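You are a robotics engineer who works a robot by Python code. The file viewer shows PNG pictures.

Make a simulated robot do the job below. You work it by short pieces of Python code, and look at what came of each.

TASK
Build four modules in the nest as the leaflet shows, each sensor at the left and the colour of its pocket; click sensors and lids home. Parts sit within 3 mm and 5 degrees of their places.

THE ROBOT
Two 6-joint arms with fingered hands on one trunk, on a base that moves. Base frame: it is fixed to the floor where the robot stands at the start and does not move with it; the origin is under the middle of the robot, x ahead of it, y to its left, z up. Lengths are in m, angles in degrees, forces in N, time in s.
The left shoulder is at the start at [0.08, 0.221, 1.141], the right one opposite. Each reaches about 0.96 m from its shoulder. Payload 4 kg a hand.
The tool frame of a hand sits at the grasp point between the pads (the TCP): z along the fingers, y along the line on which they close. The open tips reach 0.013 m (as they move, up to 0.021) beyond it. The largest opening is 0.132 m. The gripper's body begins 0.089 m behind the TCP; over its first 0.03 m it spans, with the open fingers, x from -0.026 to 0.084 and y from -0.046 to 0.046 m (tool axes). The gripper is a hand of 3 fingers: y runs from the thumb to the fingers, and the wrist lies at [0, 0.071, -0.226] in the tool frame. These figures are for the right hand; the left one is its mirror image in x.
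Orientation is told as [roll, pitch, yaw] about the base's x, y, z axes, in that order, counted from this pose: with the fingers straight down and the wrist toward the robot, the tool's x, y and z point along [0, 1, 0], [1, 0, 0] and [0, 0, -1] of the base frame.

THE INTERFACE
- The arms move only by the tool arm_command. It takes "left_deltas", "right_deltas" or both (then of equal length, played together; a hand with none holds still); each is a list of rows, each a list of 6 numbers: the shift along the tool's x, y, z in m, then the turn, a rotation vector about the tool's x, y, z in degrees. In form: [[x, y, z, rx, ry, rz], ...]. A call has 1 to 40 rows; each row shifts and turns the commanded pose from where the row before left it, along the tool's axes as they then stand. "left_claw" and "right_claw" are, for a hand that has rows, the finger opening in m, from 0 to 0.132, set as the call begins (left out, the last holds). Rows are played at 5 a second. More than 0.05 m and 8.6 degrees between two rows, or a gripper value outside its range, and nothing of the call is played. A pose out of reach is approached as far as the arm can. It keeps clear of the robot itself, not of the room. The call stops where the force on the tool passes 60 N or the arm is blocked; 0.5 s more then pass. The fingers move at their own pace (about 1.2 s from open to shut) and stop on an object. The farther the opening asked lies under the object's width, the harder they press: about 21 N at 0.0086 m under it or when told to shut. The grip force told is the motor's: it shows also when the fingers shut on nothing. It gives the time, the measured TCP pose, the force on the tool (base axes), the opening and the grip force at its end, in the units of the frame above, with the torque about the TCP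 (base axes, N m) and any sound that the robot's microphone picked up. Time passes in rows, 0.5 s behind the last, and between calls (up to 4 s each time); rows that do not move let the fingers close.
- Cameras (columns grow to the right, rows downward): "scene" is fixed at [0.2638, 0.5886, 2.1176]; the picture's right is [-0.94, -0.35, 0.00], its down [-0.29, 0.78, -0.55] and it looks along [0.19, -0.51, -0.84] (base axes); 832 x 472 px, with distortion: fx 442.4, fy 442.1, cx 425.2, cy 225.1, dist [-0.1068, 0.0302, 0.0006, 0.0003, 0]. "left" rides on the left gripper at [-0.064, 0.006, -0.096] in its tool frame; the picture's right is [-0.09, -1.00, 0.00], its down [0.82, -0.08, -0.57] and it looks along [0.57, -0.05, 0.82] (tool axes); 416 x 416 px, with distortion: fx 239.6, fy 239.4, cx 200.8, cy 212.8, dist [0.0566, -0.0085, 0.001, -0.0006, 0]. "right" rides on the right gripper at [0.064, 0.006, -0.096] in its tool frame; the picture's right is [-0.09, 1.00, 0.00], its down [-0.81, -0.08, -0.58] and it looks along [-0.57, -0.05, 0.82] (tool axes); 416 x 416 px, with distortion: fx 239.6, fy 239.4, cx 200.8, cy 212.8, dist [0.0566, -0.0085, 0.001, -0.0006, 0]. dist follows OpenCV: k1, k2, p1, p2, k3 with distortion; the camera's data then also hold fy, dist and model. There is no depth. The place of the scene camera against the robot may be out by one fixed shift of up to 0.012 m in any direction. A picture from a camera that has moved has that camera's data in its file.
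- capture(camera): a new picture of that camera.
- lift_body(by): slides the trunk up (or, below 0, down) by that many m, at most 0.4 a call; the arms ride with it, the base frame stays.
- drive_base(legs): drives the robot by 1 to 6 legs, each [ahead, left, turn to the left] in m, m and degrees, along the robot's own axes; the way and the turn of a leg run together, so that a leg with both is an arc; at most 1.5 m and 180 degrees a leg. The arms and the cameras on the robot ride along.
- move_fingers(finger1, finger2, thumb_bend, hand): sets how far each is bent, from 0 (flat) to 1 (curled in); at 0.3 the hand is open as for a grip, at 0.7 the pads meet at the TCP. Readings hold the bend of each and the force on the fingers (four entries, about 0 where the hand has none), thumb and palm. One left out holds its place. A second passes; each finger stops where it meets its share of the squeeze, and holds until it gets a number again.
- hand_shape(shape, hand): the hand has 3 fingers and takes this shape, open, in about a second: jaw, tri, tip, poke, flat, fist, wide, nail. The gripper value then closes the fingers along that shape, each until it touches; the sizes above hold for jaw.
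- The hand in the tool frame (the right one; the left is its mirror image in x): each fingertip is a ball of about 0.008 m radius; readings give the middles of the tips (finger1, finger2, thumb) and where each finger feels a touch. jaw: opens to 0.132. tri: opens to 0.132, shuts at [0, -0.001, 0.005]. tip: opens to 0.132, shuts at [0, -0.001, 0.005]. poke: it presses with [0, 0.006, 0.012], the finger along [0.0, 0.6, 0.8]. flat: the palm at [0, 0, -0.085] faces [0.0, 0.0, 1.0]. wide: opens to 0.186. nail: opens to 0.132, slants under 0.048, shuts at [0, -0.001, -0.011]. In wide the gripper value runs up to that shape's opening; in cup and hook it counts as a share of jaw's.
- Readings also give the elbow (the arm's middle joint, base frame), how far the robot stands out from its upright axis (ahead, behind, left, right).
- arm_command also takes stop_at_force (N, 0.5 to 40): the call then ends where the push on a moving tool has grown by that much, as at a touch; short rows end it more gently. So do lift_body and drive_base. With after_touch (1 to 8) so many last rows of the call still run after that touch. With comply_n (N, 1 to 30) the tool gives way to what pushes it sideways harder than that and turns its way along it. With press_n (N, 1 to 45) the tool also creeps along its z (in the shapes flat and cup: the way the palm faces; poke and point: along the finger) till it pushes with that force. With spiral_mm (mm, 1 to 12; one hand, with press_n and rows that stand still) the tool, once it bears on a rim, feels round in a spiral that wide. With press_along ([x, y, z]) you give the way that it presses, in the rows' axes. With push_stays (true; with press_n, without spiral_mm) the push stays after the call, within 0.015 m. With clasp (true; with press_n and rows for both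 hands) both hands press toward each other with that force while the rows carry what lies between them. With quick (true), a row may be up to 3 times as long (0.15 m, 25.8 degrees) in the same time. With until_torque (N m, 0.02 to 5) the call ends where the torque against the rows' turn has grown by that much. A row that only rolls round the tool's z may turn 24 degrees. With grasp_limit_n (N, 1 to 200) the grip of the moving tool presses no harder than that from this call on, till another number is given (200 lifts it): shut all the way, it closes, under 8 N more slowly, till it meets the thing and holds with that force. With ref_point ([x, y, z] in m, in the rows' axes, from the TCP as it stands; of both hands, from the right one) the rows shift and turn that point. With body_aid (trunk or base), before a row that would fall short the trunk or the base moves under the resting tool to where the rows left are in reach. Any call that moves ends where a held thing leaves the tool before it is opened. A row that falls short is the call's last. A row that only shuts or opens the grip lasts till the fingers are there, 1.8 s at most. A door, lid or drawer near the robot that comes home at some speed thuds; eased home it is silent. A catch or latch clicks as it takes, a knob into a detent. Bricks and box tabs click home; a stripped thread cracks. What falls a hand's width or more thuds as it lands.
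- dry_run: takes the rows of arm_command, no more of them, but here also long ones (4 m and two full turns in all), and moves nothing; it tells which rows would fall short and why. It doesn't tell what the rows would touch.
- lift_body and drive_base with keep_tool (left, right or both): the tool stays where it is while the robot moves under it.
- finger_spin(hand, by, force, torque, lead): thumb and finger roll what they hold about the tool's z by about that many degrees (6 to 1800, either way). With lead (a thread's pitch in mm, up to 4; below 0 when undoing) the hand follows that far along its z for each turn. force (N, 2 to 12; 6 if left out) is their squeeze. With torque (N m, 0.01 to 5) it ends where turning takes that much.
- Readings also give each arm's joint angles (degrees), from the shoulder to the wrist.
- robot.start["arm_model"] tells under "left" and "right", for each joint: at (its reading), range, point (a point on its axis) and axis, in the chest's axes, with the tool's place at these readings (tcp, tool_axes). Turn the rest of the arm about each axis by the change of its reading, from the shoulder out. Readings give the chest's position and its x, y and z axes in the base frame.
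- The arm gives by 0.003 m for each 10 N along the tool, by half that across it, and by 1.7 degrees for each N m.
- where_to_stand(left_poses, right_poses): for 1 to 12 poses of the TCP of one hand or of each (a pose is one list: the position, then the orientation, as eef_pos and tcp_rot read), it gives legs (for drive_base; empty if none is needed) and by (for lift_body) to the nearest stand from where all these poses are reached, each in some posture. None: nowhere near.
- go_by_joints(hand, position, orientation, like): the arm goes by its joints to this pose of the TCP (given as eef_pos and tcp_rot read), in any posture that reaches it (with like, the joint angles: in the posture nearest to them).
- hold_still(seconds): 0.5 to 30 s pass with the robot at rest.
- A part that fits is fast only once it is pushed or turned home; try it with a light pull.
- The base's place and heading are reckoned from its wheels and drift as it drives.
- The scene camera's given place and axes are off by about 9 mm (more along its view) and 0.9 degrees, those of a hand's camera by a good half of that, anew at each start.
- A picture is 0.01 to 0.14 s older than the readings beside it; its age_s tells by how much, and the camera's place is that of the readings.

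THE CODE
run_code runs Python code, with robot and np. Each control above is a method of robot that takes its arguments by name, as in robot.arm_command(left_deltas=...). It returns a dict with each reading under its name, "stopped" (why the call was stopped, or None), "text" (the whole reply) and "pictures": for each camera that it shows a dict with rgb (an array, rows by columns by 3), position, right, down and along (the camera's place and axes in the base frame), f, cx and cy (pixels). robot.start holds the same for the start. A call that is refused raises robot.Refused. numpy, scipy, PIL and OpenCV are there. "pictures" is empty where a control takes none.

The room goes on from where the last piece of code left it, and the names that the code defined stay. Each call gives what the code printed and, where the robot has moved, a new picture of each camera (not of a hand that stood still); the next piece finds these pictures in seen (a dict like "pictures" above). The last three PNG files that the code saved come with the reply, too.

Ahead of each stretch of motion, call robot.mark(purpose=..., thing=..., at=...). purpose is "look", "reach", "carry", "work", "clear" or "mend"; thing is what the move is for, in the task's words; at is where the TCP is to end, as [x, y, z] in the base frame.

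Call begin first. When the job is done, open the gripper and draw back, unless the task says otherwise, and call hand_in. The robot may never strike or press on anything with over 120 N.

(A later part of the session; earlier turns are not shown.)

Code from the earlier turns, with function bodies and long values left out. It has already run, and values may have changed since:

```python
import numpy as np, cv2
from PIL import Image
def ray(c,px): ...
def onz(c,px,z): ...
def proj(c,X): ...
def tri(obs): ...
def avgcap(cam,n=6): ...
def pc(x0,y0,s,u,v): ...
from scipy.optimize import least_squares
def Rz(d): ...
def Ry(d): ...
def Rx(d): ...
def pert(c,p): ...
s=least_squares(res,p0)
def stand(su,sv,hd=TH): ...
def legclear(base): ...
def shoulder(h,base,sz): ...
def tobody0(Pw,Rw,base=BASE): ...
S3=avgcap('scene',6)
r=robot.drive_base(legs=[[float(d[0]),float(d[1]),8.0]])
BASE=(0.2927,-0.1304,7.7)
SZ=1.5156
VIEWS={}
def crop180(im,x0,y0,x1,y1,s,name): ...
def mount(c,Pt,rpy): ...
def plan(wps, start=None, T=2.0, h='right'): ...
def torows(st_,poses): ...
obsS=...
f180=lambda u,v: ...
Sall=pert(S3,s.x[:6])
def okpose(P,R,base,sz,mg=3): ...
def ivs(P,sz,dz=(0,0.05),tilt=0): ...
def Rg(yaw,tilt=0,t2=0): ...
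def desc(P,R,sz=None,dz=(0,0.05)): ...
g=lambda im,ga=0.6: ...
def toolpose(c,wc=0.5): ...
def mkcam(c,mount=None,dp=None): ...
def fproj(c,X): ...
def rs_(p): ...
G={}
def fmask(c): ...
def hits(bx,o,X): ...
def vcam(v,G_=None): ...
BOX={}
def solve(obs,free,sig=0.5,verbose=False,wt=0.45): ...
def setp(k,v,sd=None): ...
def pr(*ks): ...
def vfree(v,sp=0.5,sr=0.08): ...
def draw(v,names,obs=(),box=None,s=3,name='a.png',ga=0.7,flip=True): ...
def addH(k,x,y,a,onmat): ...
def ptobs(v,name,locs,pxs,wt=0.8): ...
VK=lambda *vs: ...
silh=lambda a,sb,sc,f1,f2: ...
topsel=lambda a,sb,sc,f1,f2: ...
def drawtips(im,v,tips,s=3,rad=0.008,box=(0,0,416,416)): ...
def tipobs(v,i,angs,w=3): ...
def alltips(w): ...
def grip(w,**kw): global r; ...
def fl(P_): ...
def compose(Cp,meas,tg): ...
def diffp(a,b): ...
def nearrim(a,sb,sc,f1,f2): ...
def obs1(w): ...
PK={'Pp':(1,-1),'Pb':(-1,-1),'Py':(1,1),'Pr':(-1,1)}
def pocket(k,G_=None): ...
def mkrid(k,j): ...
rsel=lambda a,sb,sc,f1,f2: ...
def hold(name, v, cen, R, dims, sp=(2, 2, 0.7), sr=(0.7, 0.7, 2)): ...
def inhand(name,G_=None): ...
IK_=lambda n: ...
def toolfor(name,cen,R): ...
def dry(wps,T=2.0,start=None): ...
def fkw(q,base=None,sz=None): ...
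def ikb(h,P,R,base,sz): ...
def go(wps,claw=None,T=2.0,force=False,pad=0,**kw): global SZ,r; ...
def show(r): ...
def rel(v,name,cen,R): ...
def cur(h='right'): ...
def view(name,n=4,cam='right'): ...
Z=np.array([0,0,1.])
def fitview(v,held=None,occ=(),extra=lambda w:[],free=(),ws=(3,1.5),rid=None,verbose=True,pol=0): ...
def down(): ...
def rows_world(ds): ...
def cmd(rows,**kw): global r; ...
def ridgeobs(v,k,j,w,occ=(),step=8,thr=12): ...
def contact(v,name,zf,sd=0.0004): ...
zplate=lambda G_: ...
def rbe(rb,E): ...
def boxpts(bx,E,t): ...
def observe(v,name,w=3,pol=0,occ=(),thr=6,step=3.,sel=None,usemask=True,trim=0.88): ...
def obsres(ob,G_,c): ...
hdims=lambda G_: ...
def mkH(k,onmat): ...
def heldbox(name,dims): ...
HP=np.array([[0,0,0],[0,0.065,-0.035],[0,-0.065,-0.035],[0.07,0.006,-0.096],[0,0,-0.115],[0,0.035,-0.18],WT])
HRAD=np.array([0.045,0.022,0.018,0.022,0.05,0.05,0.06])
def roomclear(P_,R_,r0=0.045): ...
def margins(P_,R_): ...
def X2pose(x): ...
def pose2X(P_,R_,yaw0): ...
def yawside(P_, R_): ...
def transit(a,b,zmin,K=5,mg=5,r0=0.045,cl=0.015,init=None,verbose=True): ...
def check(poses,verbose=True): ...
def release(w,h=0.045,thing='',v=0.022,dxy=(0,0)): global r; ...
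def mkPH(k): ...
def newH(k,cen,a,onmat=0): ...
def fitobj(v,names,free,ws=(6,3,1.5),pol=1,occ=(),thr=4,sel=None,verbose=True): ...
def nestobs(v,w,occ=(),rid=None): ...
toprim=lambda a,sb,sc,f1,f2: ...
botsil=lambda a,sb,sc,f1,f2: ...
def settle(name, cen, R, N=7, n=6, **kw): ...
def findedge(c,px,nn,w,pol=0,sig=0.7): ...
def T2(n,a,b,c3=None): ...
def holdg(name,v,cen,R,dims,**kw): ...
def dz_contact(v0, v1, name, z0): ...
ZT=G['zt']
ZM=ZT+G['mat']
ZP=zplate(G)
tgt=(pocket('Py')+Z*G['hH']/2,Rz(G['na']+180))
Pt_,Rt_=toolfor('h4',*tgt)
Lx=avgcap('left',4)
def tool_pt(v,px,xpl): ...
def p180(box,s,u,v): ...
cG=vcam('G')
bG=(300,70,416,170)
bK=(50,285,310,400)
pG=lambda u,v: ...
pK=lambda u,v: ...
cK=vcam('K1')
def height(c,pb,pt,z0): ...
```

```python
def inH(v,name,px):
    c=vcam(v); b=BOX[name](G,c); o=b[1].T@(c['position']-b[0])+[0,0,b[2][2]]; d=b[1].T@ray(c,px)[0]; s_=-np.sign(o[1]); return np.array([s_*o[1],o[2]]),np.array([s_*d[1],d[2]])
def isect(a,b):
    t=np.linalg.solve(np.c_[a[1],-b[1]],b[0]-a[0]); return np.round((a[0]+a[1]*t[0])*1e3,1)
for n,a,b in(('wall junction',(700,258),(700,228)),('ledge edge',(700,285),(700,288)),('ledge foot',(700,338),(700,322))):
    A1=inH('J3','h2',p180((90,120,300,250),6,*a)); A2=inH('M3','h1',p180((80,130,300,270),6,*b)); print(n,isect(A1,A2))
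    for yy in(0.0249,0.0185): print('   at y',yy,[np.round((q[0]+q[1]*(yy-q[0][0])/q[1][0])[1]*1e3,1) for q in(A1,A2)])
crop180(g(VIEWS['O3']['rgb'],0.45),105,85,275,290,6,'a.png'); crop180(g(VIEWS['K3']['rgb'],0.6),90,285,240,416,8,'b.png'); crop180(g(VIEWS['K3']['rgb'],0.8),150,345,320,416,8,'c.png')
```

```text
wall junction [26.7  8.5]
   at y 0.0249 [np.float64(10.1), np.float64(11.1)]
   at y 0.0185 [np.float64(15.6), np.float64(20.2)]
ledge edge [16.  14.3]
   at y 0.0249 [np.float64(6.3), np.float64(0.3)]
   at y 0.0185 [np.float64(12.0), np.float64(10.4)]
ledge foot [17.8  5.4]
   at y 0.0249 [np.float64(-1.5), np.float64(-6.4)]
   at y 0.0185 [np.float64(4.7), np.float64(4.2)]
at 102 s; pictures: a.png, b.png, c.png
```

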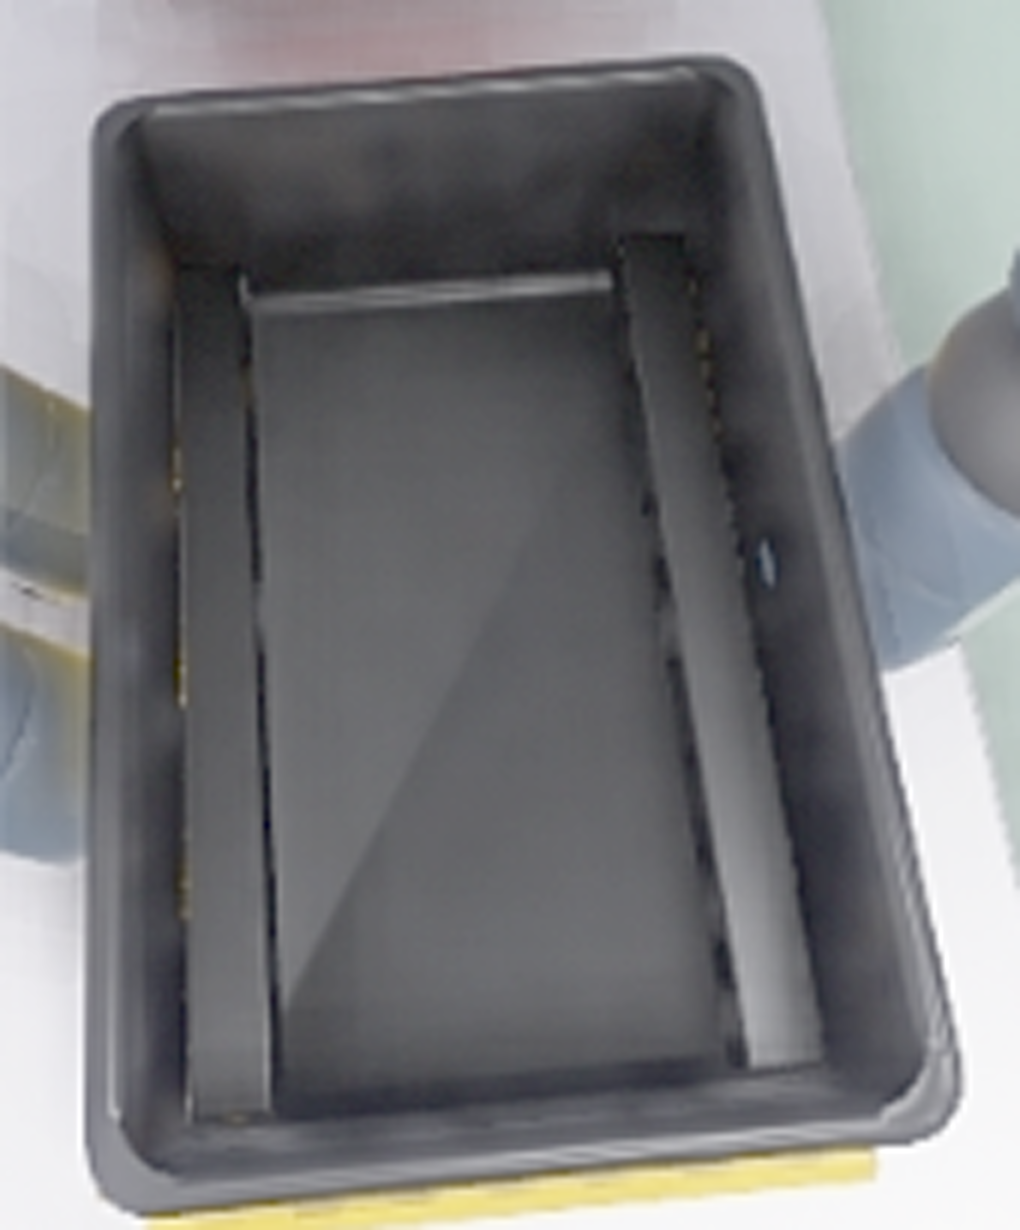

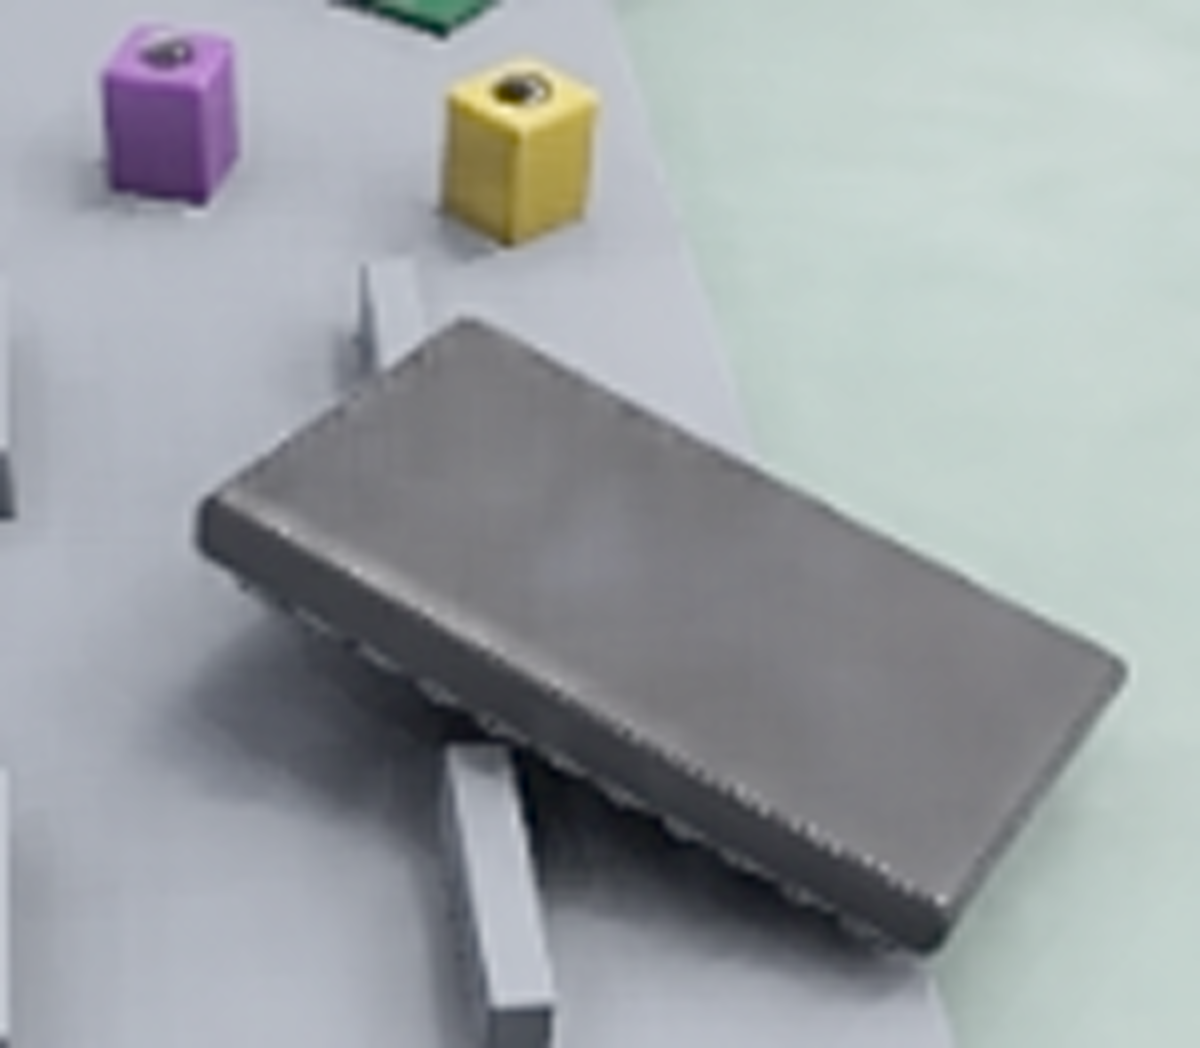

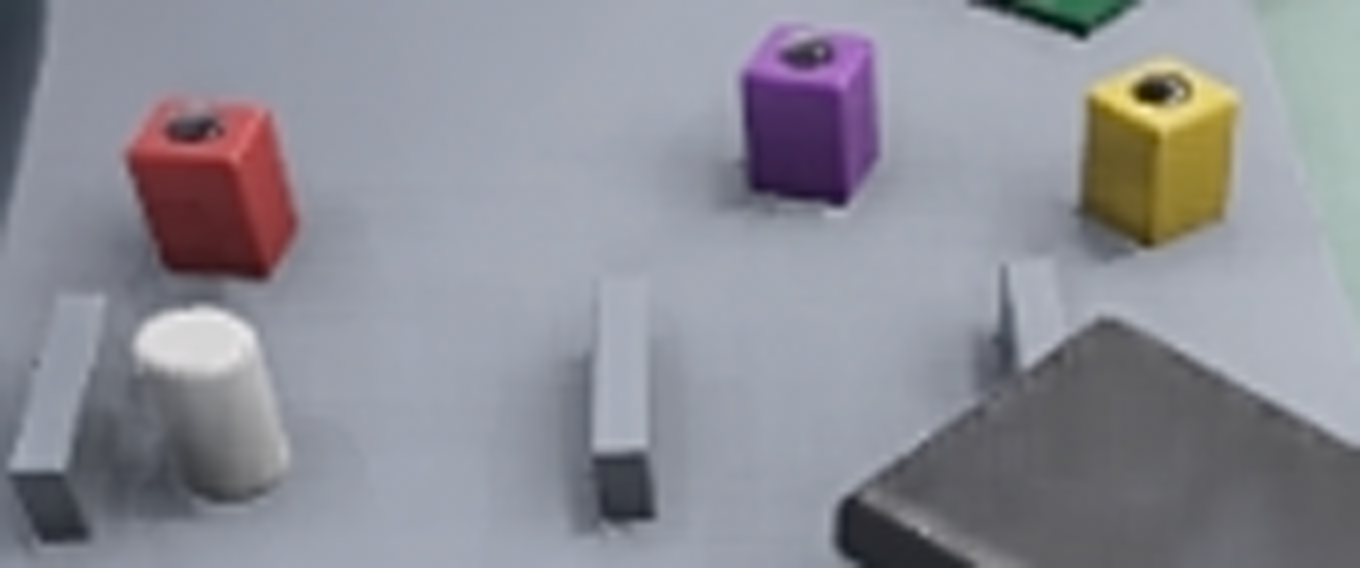

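```python
# tie the scene camera to the hand-camera map
sp=lambda u,v:pc(340,70,6,u,v)
pairs=[(sp(492,655),[0.6065,-0.383,ZM+.008]),(sp(552,627),[0.5815,-0.419,ZM+.008]),(sp(602,546),[0.576,-0.4935,ZM+.008]),(sp(533,511),[0.623,-0.5035,ZM+.009]),
 (pc(290,180,6,640,122),[0.660,-0.2695,ZT+.003]),(sp(243,425),[G['H1x'],G['H1y'],ZM+.03]),(sp(408,120),[G['H3x'],G['H3y'],ZT+.03]),(sp(528,148),[G['H4x'],G['H4y'],ZM+.03])]
for k,loc in(('n_nr',(-1,1)),('n_nl',(1,1)),('n_fr',(-1,-1)),('n_fl',(1,-1))): pairs.append((obsS[k],np.array([G['nx'],G['ny'],ZP])+Rz(G['na'])@[loc[0]*G['nL']/2,loc[1]*G['nW']/2,0]))
s3=least_squares(lambda p:np.r_[np.concatenate([proj(pert(S3,p),X)-px for px,X in pairs])/0.5,p[:3]/1,p[3:]/0.015],s.x[:6]); print(np.round(s3.x,3),np.round(s3.fun[:-6]*0.5,1))
SC=pert(S3,s3.x); SC['rgb']=Sall['rgb']
bb=lambda u,v,z:onz(SC,sp(u,v),z)
def board(c4,z):
    X=np.array([bb(*p,z) for p in c4]); d=(X[0]+X[1]-X[2]-X[3]); return np.round(X.mean(0),4),round(np.degrees(np.arctan2(d[1],d[0])),1)
print('BB',board([(137,370),(186,398),(117,463),(68,435)],ZT+.0016)); print('BC',board([(561,700),(633,687),(663,779),(592,794)],ZM+.0016)); print('BD',board([(990,337),(1037,371),(972,424),(920,385)],ZM+.0016))
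for k,p in(('Sb',(838,585)),('W2',(808,302)),('W3',(795,516)),('W4',(885,477)),('L1',(358,585)),('L2',(438,398)),('L3',(562,320)),('L4',(703,352))): print(k,np.round(bb(*p,ZM+(0.0 if k=='Sb' else 0.009)),4))
print('BC',[np.round(onz(cK,pK(*p),ZM+0.0016),4)[:2] for p in((443,159),(578,213),(727,94))])
print('BB',[np.round(onz(vcam('C'),f180(*p),ZT+0.0016),4)[:2] for p in((448,403),(601,410),(590,478))],[np.round(onz(vcam('K3'),f180(*p),ZT+0.0016),4)[:2] for p in((496,1207),(1004,1141))])
for v in('K1',): print([np.round(onz(vcam(v),p180((50,285,310,400),5,*p),ZM+0.012),4)[:2] for p in((613,307),(574,283),(616,260),(655,280),(445,281),(393,275),(415,238),(468,245),(133,334),(70,330),(88,288),(146,287))])
```

```text
[-8.160e-01  1.006e+00  2.890e-01 -8.000e-03  1.000e-03  7.000e-03] [ 0.1  0.2 -0.1 -0.2 -0.2 -0.3  0.5  0.1 -0.   0.1  0.1  0.4 -0.2 -0.
 -0.2 -0.2  0.2 -0.2 -0.1  0.3 -0.   0.2 -0.1 -0.4]
BB (array([ 0.908 , -0.4981,  0.8626]), np.float64(-103.2))
BC (array([ 0.519 , -0.3543,  0.8708]), np.float64(-55.9))
BD (array([ 0.3912, -0.7342,  0.8708]), np.float64(-115.2))
Sb [ 0.4281 -0.5238  0.8692]
W2 [ 0.5186 -0.7534  0.8782]
W3 [ 0.469  -0.5614  0.8782]
W4 [ 0.4249 -0.6159  0.8782]
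L1 [ 0.7042 -0.4051  0.8782]
L2 [ 0.7178 -0.5743  0.8782]
L3 [ 0.6675 -0.6737  0.8782]
L4 [ 0.5697 -0.6803  0.8782]
BC [array([ 0.5206, -0.3982]), array([ 0.5571, -0.3728]), array([ 0.5172, -0.3123])]
BB [array([ 0.9393, -0.4692]), array([ 0.9218, -0.5414]), array([ 0.8769, -0.5308])] [array([ 0.877 , -0.5288]), array([ 0.894 , -0.4583])]
[array([ 0.6132, -0.3858]), array([ 0.6014, -0.391 ]), array([ 0.5964, -0.3784]), array([ 0.607 , -0.3727]), array([ 0.5902, -0.4192]), array([ 0.5838, -0.4301]), array([ 0.5712, -0.4207]), array([ 0.5783, -0.4096]), array([ 0.5862, -0.4918]), array([ 0.5802, -0.5049]), array([ 0.5657, -0.4983]), array([ 0.5696, -0.4856])]
at 102 s; pictures: none, as the robot has not moved
```

```python
PT={'BA':(0.6595,-0.269,0.880),'BB':(0.908,-0.4995,0.880),'BC':(0.519,-0.354,0.888),'BD':(0.391,-0.734,0.888),
 'Sy':(0.6045,-0.382,0.884),'Sp':(0.581,-0.42,0.884),'Sr':(0.5755,-0.495,0.884),'Sb':(0.428,-0.523,0.878),
 'W1':(0.623,-0.503,0.885),'W2':(0.5186,-0.7534,0.885),'W3':(0.469,-0.5614,0.885),'W4':(0.425,-0.616,0.885),
 'L1':(0.704,-0.405,0.885),'L2':(0.718,-0.574,0.885),'L3':(0.6675,-0.674,0.885),'L4':(0.57,-0.68,0.885)}
PT={k:np.array(v) for k,v in PT.items()}
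for k in PK: PT[k]=pocket(k)+Z*0.032
B0,SZ0=BASE,SZ
def mm(P_,yaw,t1=0,dz=(0,0.03)):
    m=min(margins(P_+Z*d,Rg(yaw,t1))[0].min() for d in dz); return m if roomclear(P_,Rg(yaw,t1),0.02)>0.005 else -50
def cover(P_,side=1):
    az=np.degrees(np.arctan2(*(P_-shoulder('right',BASE,SZ))[1::-1])); return sum(mm(P_,az+side*y)>2 for y in range(0,180,10))*10
rows_=[]
for su in(0.28,0.32,0.36,0.40,0.44):
  for sv in(-0.22,-0.16,-0.10):
    for sz in(1.52,1.555,1.585):
        BASE=stand(su,sv,7.7); SZ=sz
        if legclear(BASE)<0.05: continue
        print(su,sv,sz,'| 80:',[round(mm(PT[k],80.1)) for k in PK],'170:',[round(mm(PT[k],170.1)) for k in PK],'-100:',[round(mm(PT[k],-99.9)) for k in PK],'BA',round(mm(PT['BA'],-32.4)),round(mm(PT['BA'],147.6)),'BC',round(mm(PT['BC'],124)),round(mm(PT['BC'],-56)),'BD',round(mm(PT['BD'],64.8)),'cov',[cover(PT[k]) for k in('Sp','Sr','Sb','W3','L2','L3')])
BASE,SZ=B0,SZ0
print('now: BB',[(t,round(mm(PT['BB'],-103.5,t)),round(roomclear(PT['BB'],Rg(-103.5,t),0.02),3)) for t in(-10,-15,-20)],'BA',mm(PT['BA'],147.6),mm(PT['BA'],-32.4),'BC',mm(PT['BC'],-56),mm(PT['BC'],124))
```

```text
36, 44, 34] BA -10 27 BC 4 -16 BD -50 cov [np.int64(110), np.int64(110), np.int64(110), np.int64(110), np.int64(70), np.int64(50)]
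0.28 -0.16 1.555 | 80: [-36, 2, 0, 2] 170: [13, 30, 45, 36] -100: [6, 32, 46, 39] BA -4 27 BC 5 -10 BD -50 cov [np.int64(120), np.int64(120), np.int64(120), np.int64(120), np.int64(50), np.int64(20)]
0.28 -0.16 1.585 | 80: [-46, -9, -10, 7] 170: [2, 30, 35, 38] -100: [-5, 20, 34, 43] BA 2 28 BC 5 -5 BD -50 cov [np.int64(130), np.int64(140), np.int64(130), np.int64(130), np.int64(20), np.int64(0)]
0.28 -0.1 1.52 | 80: [-2, 7, -3, -2] 170: [35, 20, 41, 26] -100: [35, 30, 39, 29] BA -13 19 BC 5 -18 BD -50 cov [np.int64(110), np.int64(120), np.int64(110), np.int64(110), np.int64(50), np.int64(0)]
0.28 -0.1 1.555 | 80: [-14, 13, 3, 3] 170: [33, 22, 44, 29] -100: [23, 35, 44, 33] BA -6 20 BC 5 -12 BD -50 cov [np.int64(120), np.int64(130), np.int64(120), np.int64(130), np.int64(20), np.int64(0)]
0.28 -0.1 1.585 | 80: [-25, 8, 8, 7] 170: [22, 24, 41, 31] -100: [11, 30, 47, 37] BA 0 21 BC 6 -7 BD -50 cov [np.int64(140), np.int64(180), np.int64(130), np.int64(150), np.int64(0), np.int64(0)]
0.32 -0.22 1.52 | 80: [-36, 7, -3, -6] 170: [15, 36, 43, 43] -100: [14, 40, 41, 40] BA -9 40 BC 5 -12 BD -50 cov [np.int64(100), np.int64(110), np.int64(70), np.int64(100), np.int64(120), np.int64(100)]
0.32 -0.22 1.555 | 80: [-47, -3, -14, 0] 170: [3, 39, 33, 46] -100: [2, 34, 38, 44] BA -4 42 BC 6 -7 BD -50 cov [np.int64(110), np.int64(120), np.int64(110), np.int64(110), np.int64(100), np.int64(80)]
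0.32 -0.22 1.585 | 80: [-56, -14, -25, 5] 170: [-8, 31, 21, 43] -100: [-9, 22, 26, 47] BA 2 38 BC 7 -2 BD -50 cov [np.int64(130), np.int64(130), np.int64(120), np.int64(120), np.int64(70), np.int64(60)]
0.32 -0.16 1.52 | 80: [-11, 4, -4, -6] 170: [38, 30, 42, 37] -100: [34, 35, 44, 35] BA -13 22 BC -2 -16 BD -50 cov [np.int64(110), np.int64(110), np.int64(110), np.int64(110), np.int64(100), np.int64(80)]
0.32 -0.16 1.555 | 80: [-23, 9, 3, -1] 170: [26, 32, 47, 40] -100: [21, 39, 46, 40] BA -7 23 BC -2 -11 BD -50 cov [np.int64(120), np.int64(120), np.int64(110), np.int64(120), np.int64(80), np.int64(60)]
0.32 -0.16 1.585 | 80: [-33, 5, 0, 3] 170: [14, 34, 44, 41] -100: [10, 36, 41, 44] BA -2 23 BC -1 -6 BD -50 cov [np.int64(130), np.int64(130), np.int64(130), np.int64(130), np.int64(60), np.int64(30)]
0.32 -0.1 1.52 | 80: [5, 3, -7, -5] 170: [37, 22, 42, 31] -100: [40, 29, 40, 30] BA -15 13 BC -1 -19 BD -50 cov [np.int64(110), np.int64(110), np.int64(110), np.int64(110), np.int64(80), np.int64(50)]
0.32 -0.1 1.555 | 80: [0, 8, -1, 0] 170: [40, 25, 47, 33] -100: [38, 34, 45, 35] BA -9 14 BC -1 -14 BD -50 cov [np.int64(120), np.int64(120), np.int64(120), np.int64(120), np.int64(60), np.int64(20)]
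0.32 -0.1 1.585 | 80: [-11, 13, 4, 4] 170: [34, 27, 44, 36] -100: [26, 38, 46, 39] BA -4 15 BC 0 -9 BD -50 cov [np.int64(130), np.int64(140), np.int64(130), np.int64(140), np.int64(40), np.int64(0)]
0.36 -0.22 1.52 | 80: [-24, 1, -1, -9] 170: [26, 39, 40, 40] -100: [27, 40, 37, 41] BA -11 43 BC 12 -12 BD -50 cov [np.int64(90), np.int64(100), np.int64(40), np.int64(100), np.int64(130), np.int64(140)]
0.36 -0.22 1.555 | 80: [-35, 7, -5, -4] 170: [13, 42, 40, 45] -100: [15, 44, 40, 46] BA -5 44 BC 12 -7 BD -50 cov [np.int64(110), np.int64(110), np.int64(50), np.int64(110), np.int64(130), np.int64(110)]
0.36 -0.22 1.585 | 80: [-45, -1, -16, 1] 170: [2, 38, 28, 46] -100: [4, 37, 35, 46] BA 0 39 BC 13 -2 BD -50 cov [np.int64(120), np.int64(120), np.int64(80), np.int64(120), np.int64(110), np.int64(90)]
0.36 -0.16 1.52 | 80: [1, -1, -7, -9] 170: [46, 33, 39, 41] -100: [45, 35, 40, 37] BA -14 26 BC -8 -17 BD -50 cov [np.int64(100), np.int64(110), np.int64(100), np.int64(100), np.int64(140), np.int64(110)]
0.36 -0.16 1.555 | 80: [-11, 5, -1, -4] 170: [37, 35, 43, 45] -100: [35, 39, 43, 41] BA -9 27 BC -8 -11 BD -50 cov [np.int64(110), np.int64(120), np.int64(110), np.int64(110), np.int64(110), np.int64(80)]
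0.36 -0.16 1.585 | 80: [-21, 10, 4, 0] 170: [25, 37, 48, 44] -100: [23, 43, 40, 46] BA -4 28 BC -7 -6 BD -50 cov [np.int64(120), np.int64(130), np.int64(120), np.int64(120), np.int64(90), np.int64(60)]
0.36 -0.1 1.52 | 80: [0, 0, -10, -8] 170: [40, 26, 39, 35] -100: [40, 29, 42, 32] BA -17 7 BC -7 -20 BD -50 cov [np.int64(100), np.int64(110), np.int64(110), np.int64(110), np.int64(110), np.int64(80)]
0.36 -0.1 1.555 | 80: [6, 5, -5, -3] 170: [43, 28, 44, 39] -100: [45, 34, 47, 37] BA -11 8 BC -6 -14 BD -50 cov [np.int64(110), np.int64(120), np.int64(120), np.int64(120), np.int64(90), np.int64(60)]
0.36 -0.1 1.585 | 80: [1, 9, 0, 1] 170: [39, 30, 47, 40] -100: [40, 38, 45, 40] BA -6 9 BC -5 -9 BD -50 cov [np.int64(120), np.int64(130), np.int64(130), np.int64(130), np.int64(70), np.int64(30)]
0.4 -0.22 1.52 | 80: [-13, -3, -5, -12] 170: [36, 42, 36, 37] -100: [40, 40, 32, 42] BA -11 38 BC 24 -11 BD -50 cov [np.int64(50), np.int64(70), np.int64(40), np.int64(100), np.int64(120), np.int64(120)]
0.4 -0.22 1.555 | 80: [-25, 3, 2, -7] 170: [23, 45, 41, 42] -100: [27, 45, 35, 45] BA -6 45 BC 30 -6 BD -50 cov [np.int64(60), np.int64(90), np.int64(50), np.int64(110), np.int64(130), np.int64(150)]
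0.4 -0.22 1.585 | 80: [-35, 8, -8, -2] 170: [12, 41, 34, 46] -100: [16, 47, 35, 44] BA -1 41 BC 33 -1 BD -50 cov [np.int64(70), np.int64(110), np.int64(70), np.int64(120), np.int64(160), np.int64(120)]
0.4 -0.16 1.52 | 80: [0, -4, -11, -12] 170: [44, 36, 35, 38] -100: [45, 35, 35, 38] BA -15 35 BC -15 -16 BD -50 cov [np.int64(50), np.int64(100), np.int64(100), np.int64(100), np.int64(120), np.int64(140)]
0.4 -0.16 1.555 | 80: [1, 1, -5, -7] 170: [47, 39, 40, 44] -100: [45, 40, 38, 44] BA -9 39 BC -14 -11 BD -50 cov [np.int64(70), np.int64(110), np.int64(110), np.int64(110), np.int64(140), np.int64(110)]
0.4 -0.16 1.585 | 80: [-10, 6, 1, -3] 170: [35, 40, 44, 47] -100: [36, 44, 39, 48] BA -4 35 BC -12 -6 BD -50 cov [np.int64(80), np.int64(120), np.int64(120), np.int64(120), np.int64(120), np.int64(90)]
0.4 -0.1 1.52 | 80: [-4, -3, -13, -11] 170: [43, 29, 36, 32] -100: [40, 30, 40, 33] BA -18 2 BC -13 -20 BD -50 cov [np.int64(90), np.int64(110), np.int64(110), np.int64(110), np.int64(130), np.int64(100)]
0.4 -0.1 1.555 | 80: [1, 1, -8, -6] 170: [46, 32, 41, 38] -100: [45, 35, 43, 39] BA -12 3 BC -12 -14 BD -50 cov [np.int64(110), np.int64(120), np.int64(110), np.int64(120), np.int64(120), np.int64(80)]
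0.4 -0.1 1.585 | 80: [7, 6, -3, -1] 170: [42, 34, 45, 43] -100: [46, 39, 43, 43] BA -7 4 BC -11 -9 BD -50 cov [np.int64(120), np.int64(130), np.int64(130), np.int64(130), np.int64(100), np.int64(60)]
0.44 -0.22 1.52 | 80: [-4, -7, -8, -15] 170: [42, 42, 33, 34] -100: [39, 41, 27, 37] BA -11 35 BC 21 -10 BD -50 cov [np.int64(20), np.int64(40), np.int64(40), np.int64(100), np.int64(110), np.int64(110)]
0.44 -0.22 1.555 | 80: [-15, -1, -1, -10] 170: [31, 47, 38, 39] -100: [39, 46, 30, 40] BA -5 41 BC 27 -5 BD -50 cov [np.int64(40), np.int64(50), np.int64(60), np.int64(110), np.int64(120), np.int64(130)]
0.44 -0.22 1.585 | 80: [-26, 4, -2, -5] 170: [20, 45, 39, 43] -100: [27, 46, 32, 41] BA -1 44 BC 28 -2 BD -50 cov [np.int64(50), np.int64(70), np.int64(80), np.int64(120), np.int64(140), np.int64(160)]
0.44 -0.16 1.52 | 80: [-4, -8, -13, -15] 170: [41, 40, 32, 36] -100: [42, 36, 30, 34] BA -15 31 BC -21 -16 BD -50 cov [np.int64(20), np.int64(70), np.int64(100), np.int64(100), np.int64(110), np.int64(120)]
0.44 -0.16 1.555 | 80: [2, -3, -8, -10] 170: [45, 43, 37, 41] -100: [45, 41, 33, 40] BA -9 37 BC -20 -10 BD -50 cov [np.int64(40), np.int64(110), np.int64(110), np.int64(110), np.int64(130), np.int64(150)]
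0.44 -0.16 1.585 | 80: [-1, 2, -2, -5] 170: [43, 43, 41, 45] -100: [40, 45, 35, 44] BA -5 36 BC -18 -6 BD -50 cov [np.int64(50), np.int64(120), np.int64(120), np.int64(120), np.int64(150), np.int64(120)]
now: BB [(-10, -50, np.float64(-0.012)), (-15, -50, np.float64(-0.003)), (-20, 31, np.float64(0.007))] BA 30.571706256333187 -10.20244956846409 BC -9.874061901812809 19.00491724582548
at 102 s; pictures: none, as the robot has not moved
```

```python
HP[1]=[0,0.047,-0.04];HP[2]=[0,-0.047,-0.04]; HRAD[1]=0.022;HRAD[2]=0.014; HP[3]=[0.066,0.006,-0.1]; HRAD[3]=0.02
setp('bL',0.074,0.001);setp('bW',0.046,0.001);setp('bT',0.0016,0.0003);setp('cL',0.0115,0.001);setp('cW',0.016,0.001);setp('cH',0.016,0.001);setp('co',0,0.001)
def addB(k,x,y,a,z0,tilt=False):
    setp(k+'x',x,0.01);setp(k+'y',y,0.01);setp(k+'a',a,5);setp(k+'z',z0,0.0005 if not tilt else 0.003);setp(k+'r',0,4);setp(k+'p',0,4)
    BOX[k]=lambda G_,c:(np.array([G_[k+'x'],G_[k+'y'],G_[k+'z']+G_['bT']/2]),Rz(G_[k+'a'])@Ry(G_[k+'p'])@Rx(G_[k+'r']))+bdims(G_); chipof(k)
bdims=lambda G_:((G_['bL']/2,G_['bW']/2,G_['bT']/2),0.0001)
def chipof(k):
    def f(G_,c):
        b=BOX[k](G_,c); return b[0]+b[1]@np.array([G_['co'],0,G_['bT']/2+G_['cH']/2]),b[1],(G_['cL']/2,G_['cW']/2,G_['cH']/2),0.0005
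    BOX[k+'c']=f
addB('BB',0.9080,-0.4995,-103.4,ZT); addB('BA',0.6595,-0.269,147.6,ZT); addB('BC',0.519,-0.354,-56,ZM); addB('BD',0.391,-0.734,-115.2,ZM,True)
Rh=Rg(-103.4,-20); Ph=np.array([0.908,-0.4995,ZT+0.0176-0.004])-Rh@[0,0,0.005]
robot.mark(purpose='reach',thing='first board',at=fl(Ph))
r=robot.hand_shape(shape='tip',hand='right'); show(r); print(r['right_fingertips'],r['right_bend'])
go(transit(cur(),(Ph+[-0.012,0.003,0.04],Rh),0.945,r0=0.02,K=5,cl=0.012),claw=0.032); print(r['right_fingertips'],r['right_bend'])
view('Q1'); draw('Q1',['BB','BBc'],name='a.png',ga=.8);
```

```text
t 103.4 stopped None | P [0.6612, 0.0653, 0.9442] rpy [14.3, -0.3, -10.3] F [0.8, 0.1, 0.7] M [0.02, -0.04, 0.02] open 0.1313 grip 0.0 ff [0.0, 0.0, 0.1, 0.1, 0.0, 0.0]
[[0.0113, 0.0729, 0.0062], [-0.0121, 0.0729, 0.0056], [0.0001, -0.0732, 0.0051]] [0.3, 0.3, 0.3]
[[661, 65, 944, -10, -14, 0], [700, -30, 945, -26, -15, 0], [736, -128, 946, -42, -16, 0], [766, -228, 950, -58, -16, -1], [794, -323, 953, -75, -16, -2], [838, -408, 945, -91, -17, -2], [894, -496, 919, -103, -20, 0]]
rows 16 margins [ 69  18  40   9  71 102  75] max step 6.6 room 0.013 q_end [ 35  11   0  81  44 -86  68]
t 107.7 stopped None | P [0.8932, -0.4958, 0.918] rpy [19.8, 0.2, -103.3] F [0.4, -0.5, 0.0] M [-0.04, 0.0, -0.03] open 0.0317 grip 0.2 ff [0.0, 0.0, 0.1, 0.0, 0.1, 0.0]
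   err mm/deg [-1.1  0.3 -1.3] [0.24 0.15 0.1 ]
[[0.0124, 0.0221, 0.0054], [-0.0119, 0.025, 0.0063], [0.0001, -0.0246, 0.004]] [0.61, 0.6, 0.6]
at 108 s; pictures: scene, right, a.png
```

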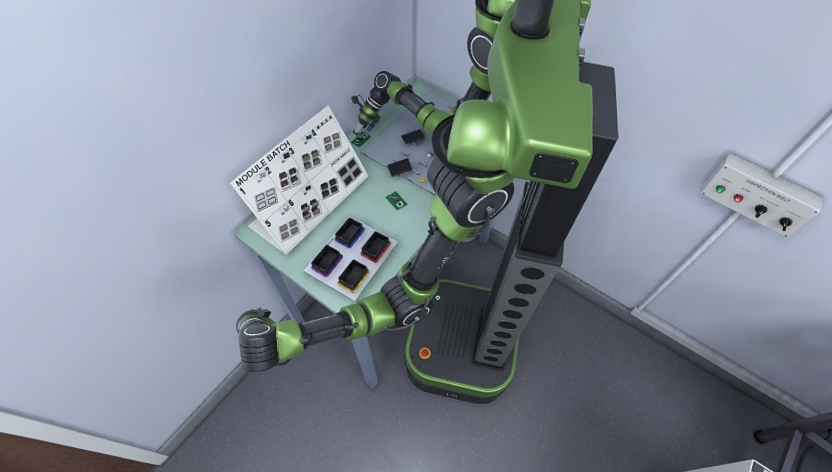

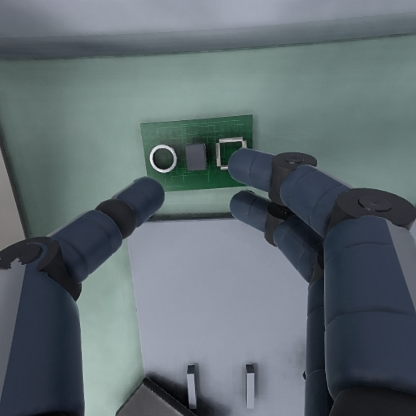

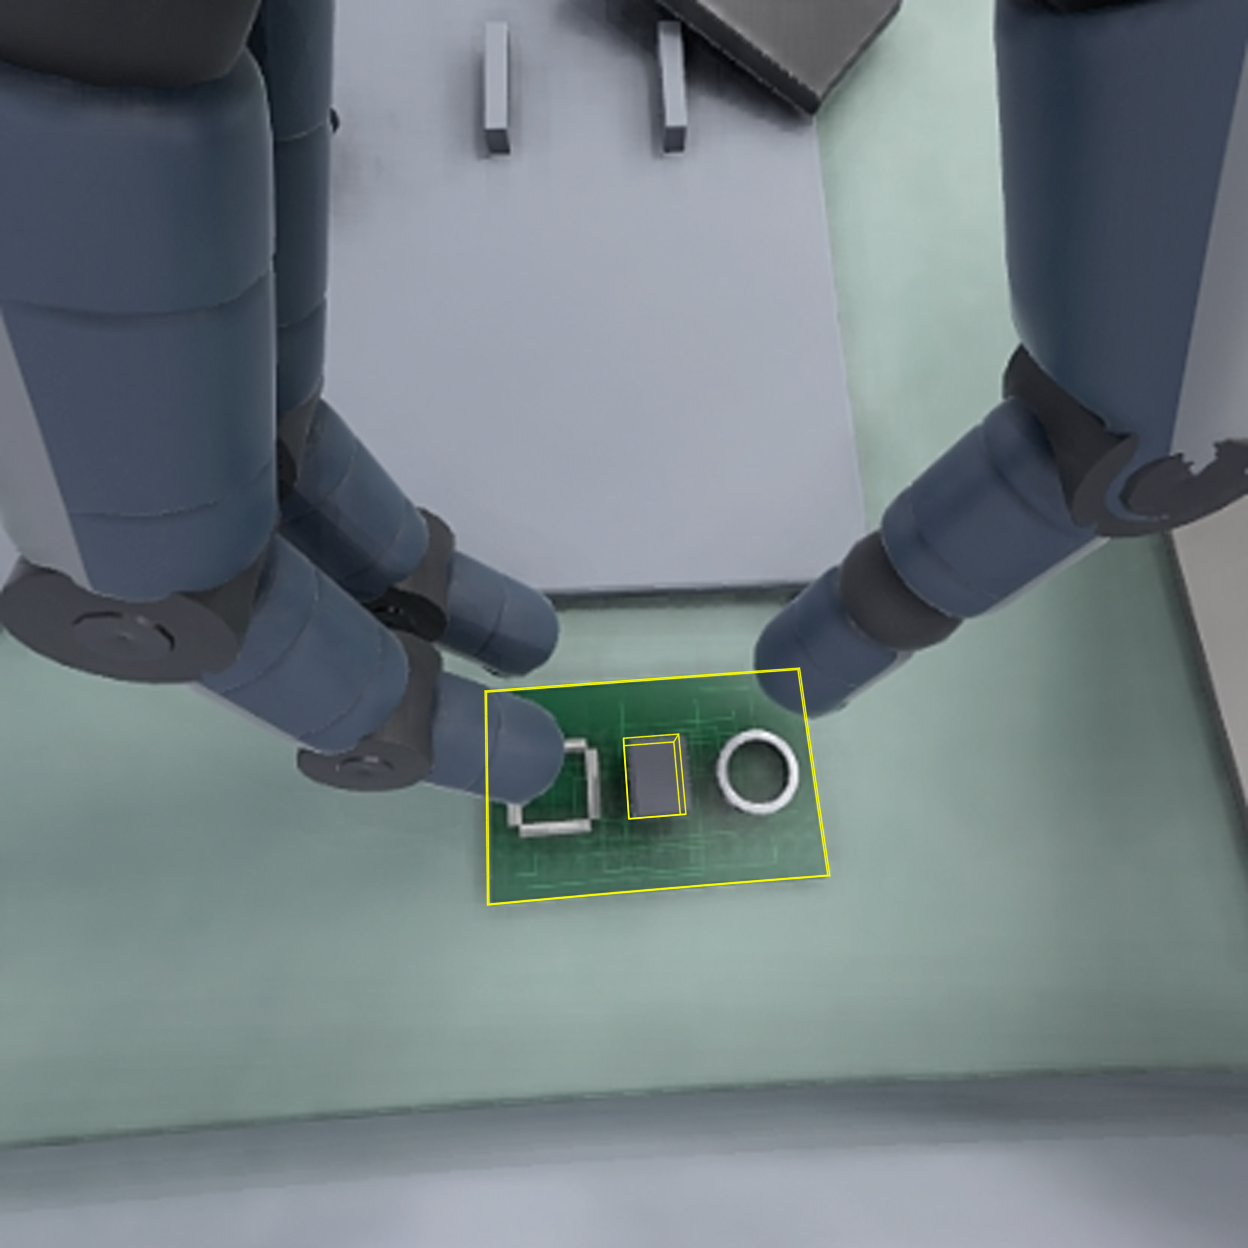

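```python
GREEN=np.array([1,0.6,1])/2.6
for w in(3,2,1.5):
    O=[observe(v,'BB',w,GREEN,['BBc']+(['H1'] if v=='C' else []),sel=lambda a,sb,sc,f1,f2:silh(a,sb,sc,f1,f2),thr=5,step=4) for v in('Q1','C')]
    O+=[observe(v,'BA',w,0,['BAc'],sel=silh,thr=4,step=4) for v in('G','K1')]
    O+=[observe(v,k,w,np.array([-1,1.6,-0.6]),sel=None,thr=2,step=2,trim=.7) for v,k in(('Q1','BBc'),('C','BBc'),('G','BAc'),('K1','BAc'))]
    K_=['BBx','BBy','BBa','BAx','BAy','BAa','bL','bW','cL','cW','cH','co']; solve(O,K_+VK('Q1','G'),verbose=w==1.5)
pr(*K_)
def oboard(v,k,h,half=(0.042,0.027),res=0.00007,name=None,ga=0.9):
    c=vcam(v); b=BOX[k](G,c); xs=np.arange(-half[0],half[0],res); ys=np.arange(half[1],-half[1],-res); X,Y=np.meshgrid(xs,ys)
    p=fproj(c,b[0]+np.stack([X,Y,np.full(X.shape,b[2][2]+h)],-1)@b[1].T).astype(np.float32); im=cv2.remap(g(c['rgb'],ga),p[...,0],p[...,1],cv2.INTER_CUBIC)
    for x in np.arange(-40,41,5):
        u=int((x*1e-3+half[0])/res); cv2.line(im,(u,0),(u,10),(255,0,0),1); cv2.putText(im,str(x),(u-10,24),0,.45,(255,0,0),1)
    for y in np.arange(-25,26,5):
        u=int((half[1]-y*1e-3)/res); cv2.line(im,(0,u),(10,u),(255,0,0),1); cv2.putText(im,str(y),(12,u+4),0,.45,(255,0,0),1)
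    if name: Image.fromarray(im).save(name)
    return im
oboard('Q1','BB',0.004,name='a.png'); oboard('G','BA',0.004,name='b.png'); draw('G',['BA','BAc'],O,box=(300,70,416,170),s=9,name='c.png',ga=.9);
```

```text
C BB:19/0.08 BBc:21/0.30
G BA:37/0.06 BAc:15/0.27
K1 BA:37/0.18 BAc:26/0.29
Q1 BB:21/0.09 BBc:28/0.07
BBx=0.9083(0.0004)  BBy=-0.4997(0.0004)  BBa=-103.3472(0.6507)  BAx=0.6604(0.0004)  BAy=-0.2696(0.0003)  BAa=147.8392(0.4916)  bL=0.0734(0.0005)  bW=0.0461(0.0003)  cL=0.0120(0.0003)  cW=0.0153(0.0004)  cH=0.0155(0.0004)  co=-0.0010(0.0003)
at 108 s; pictures: a.png, b.png, c.png
```

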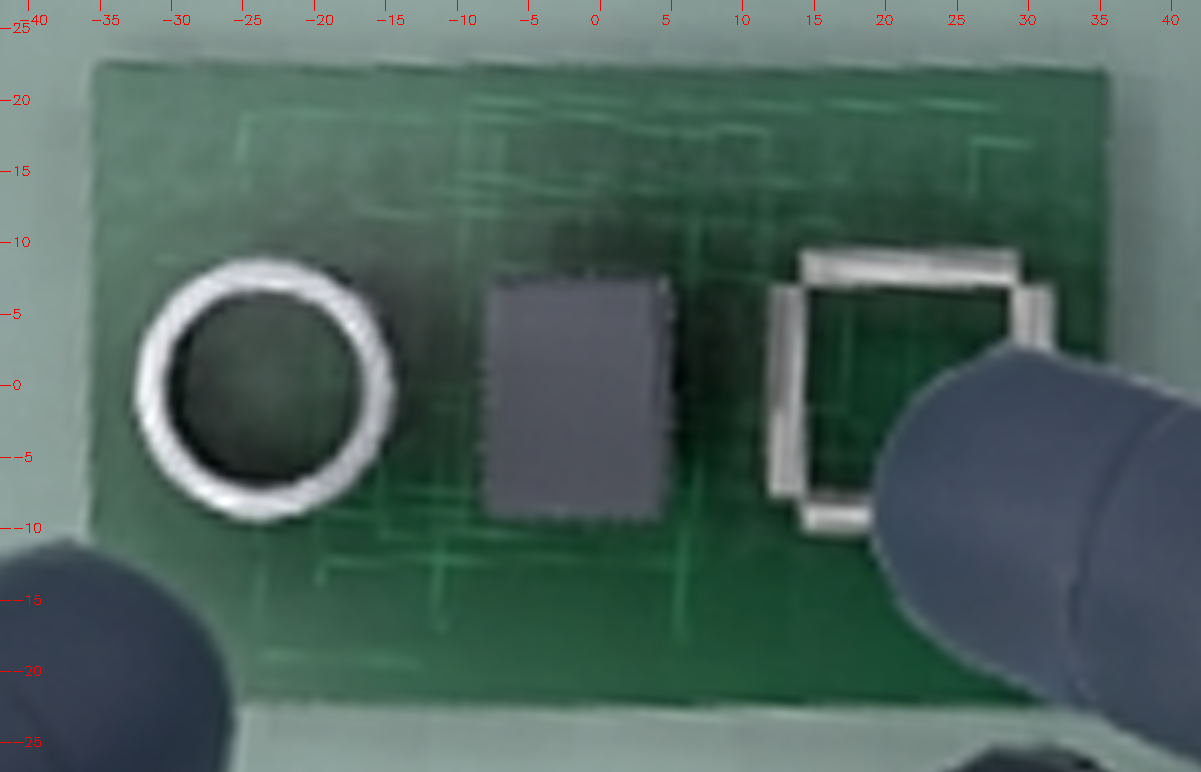

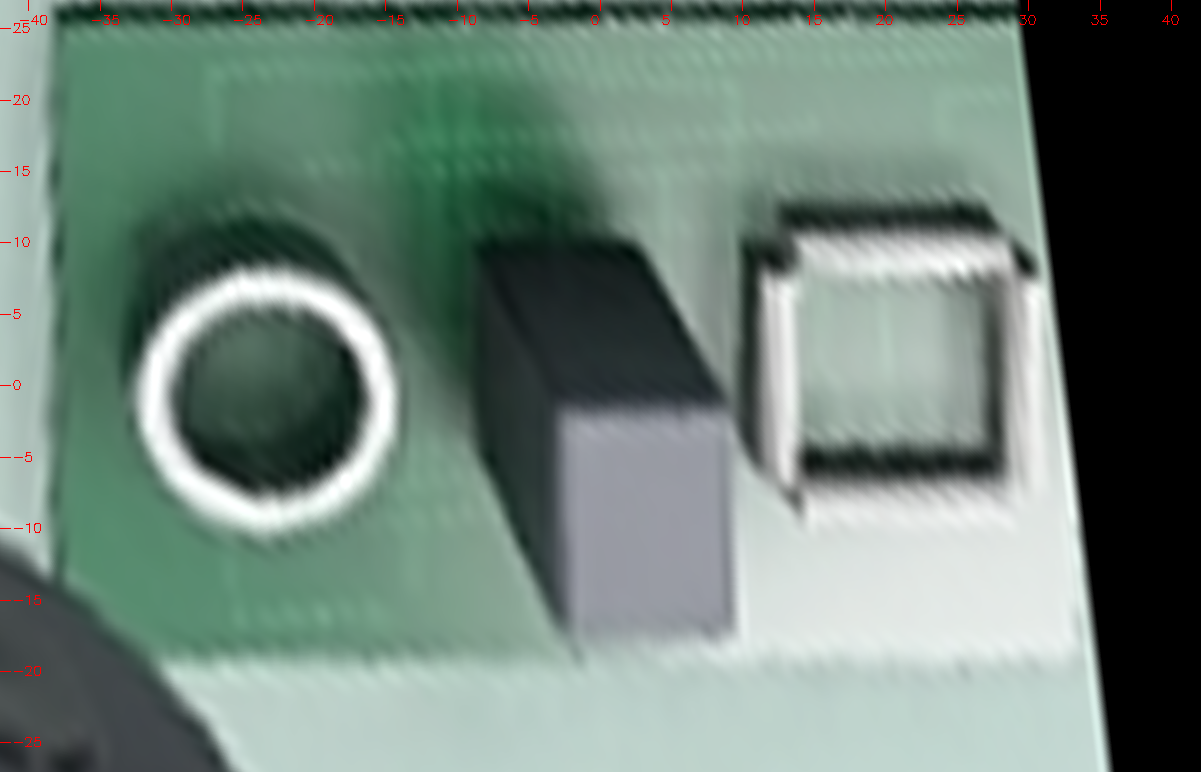

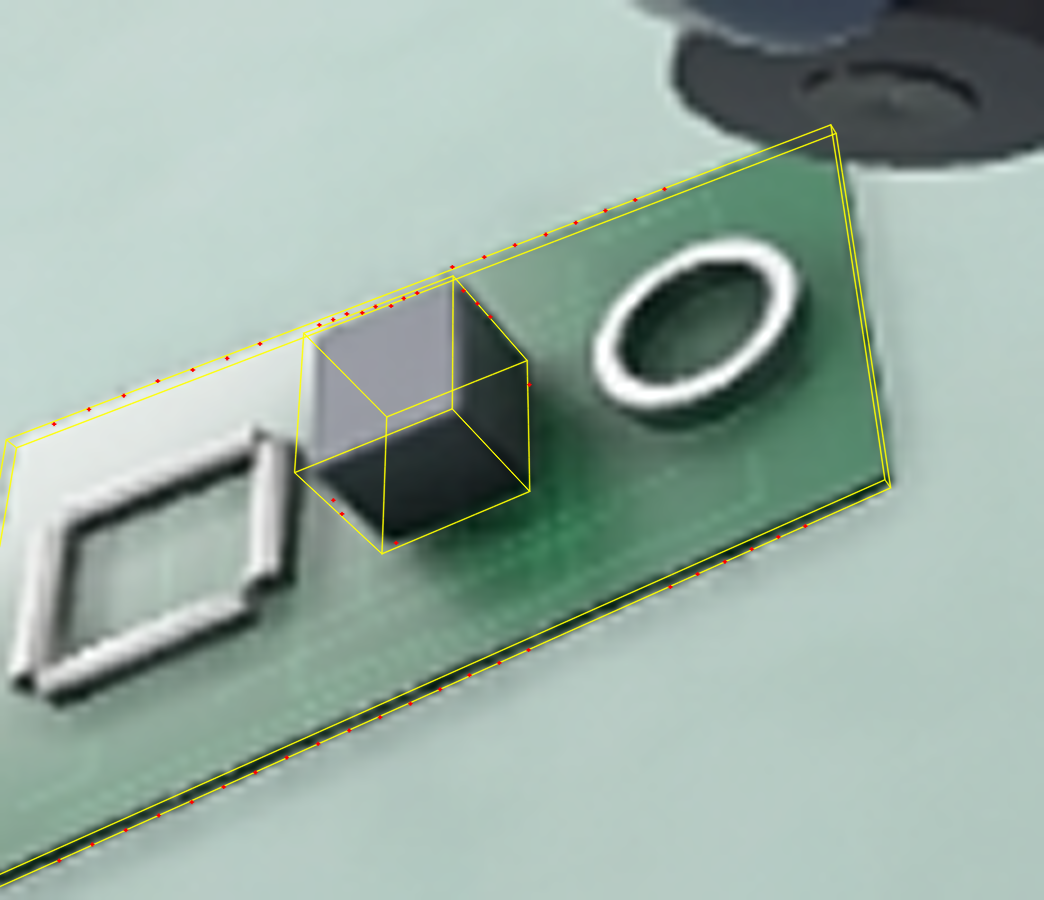

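```python
S=avgcap('scene',4); Image.fromarray(cv2.resize(g(S['rgb'],0.8),None,fx=2,fy=2,interpolation=cv2.INTER_CUBIC)).save('a.png')
Lx=avgcap('left',4); crop180(Lx['rgb'],140,140,290,260,7,'b.png')
c=view('bb9'); _=draw('bb9',['BB','BBc'],name='c.png')
```

```text
at 108 s; pictures: a.png, b.png, c.png
```

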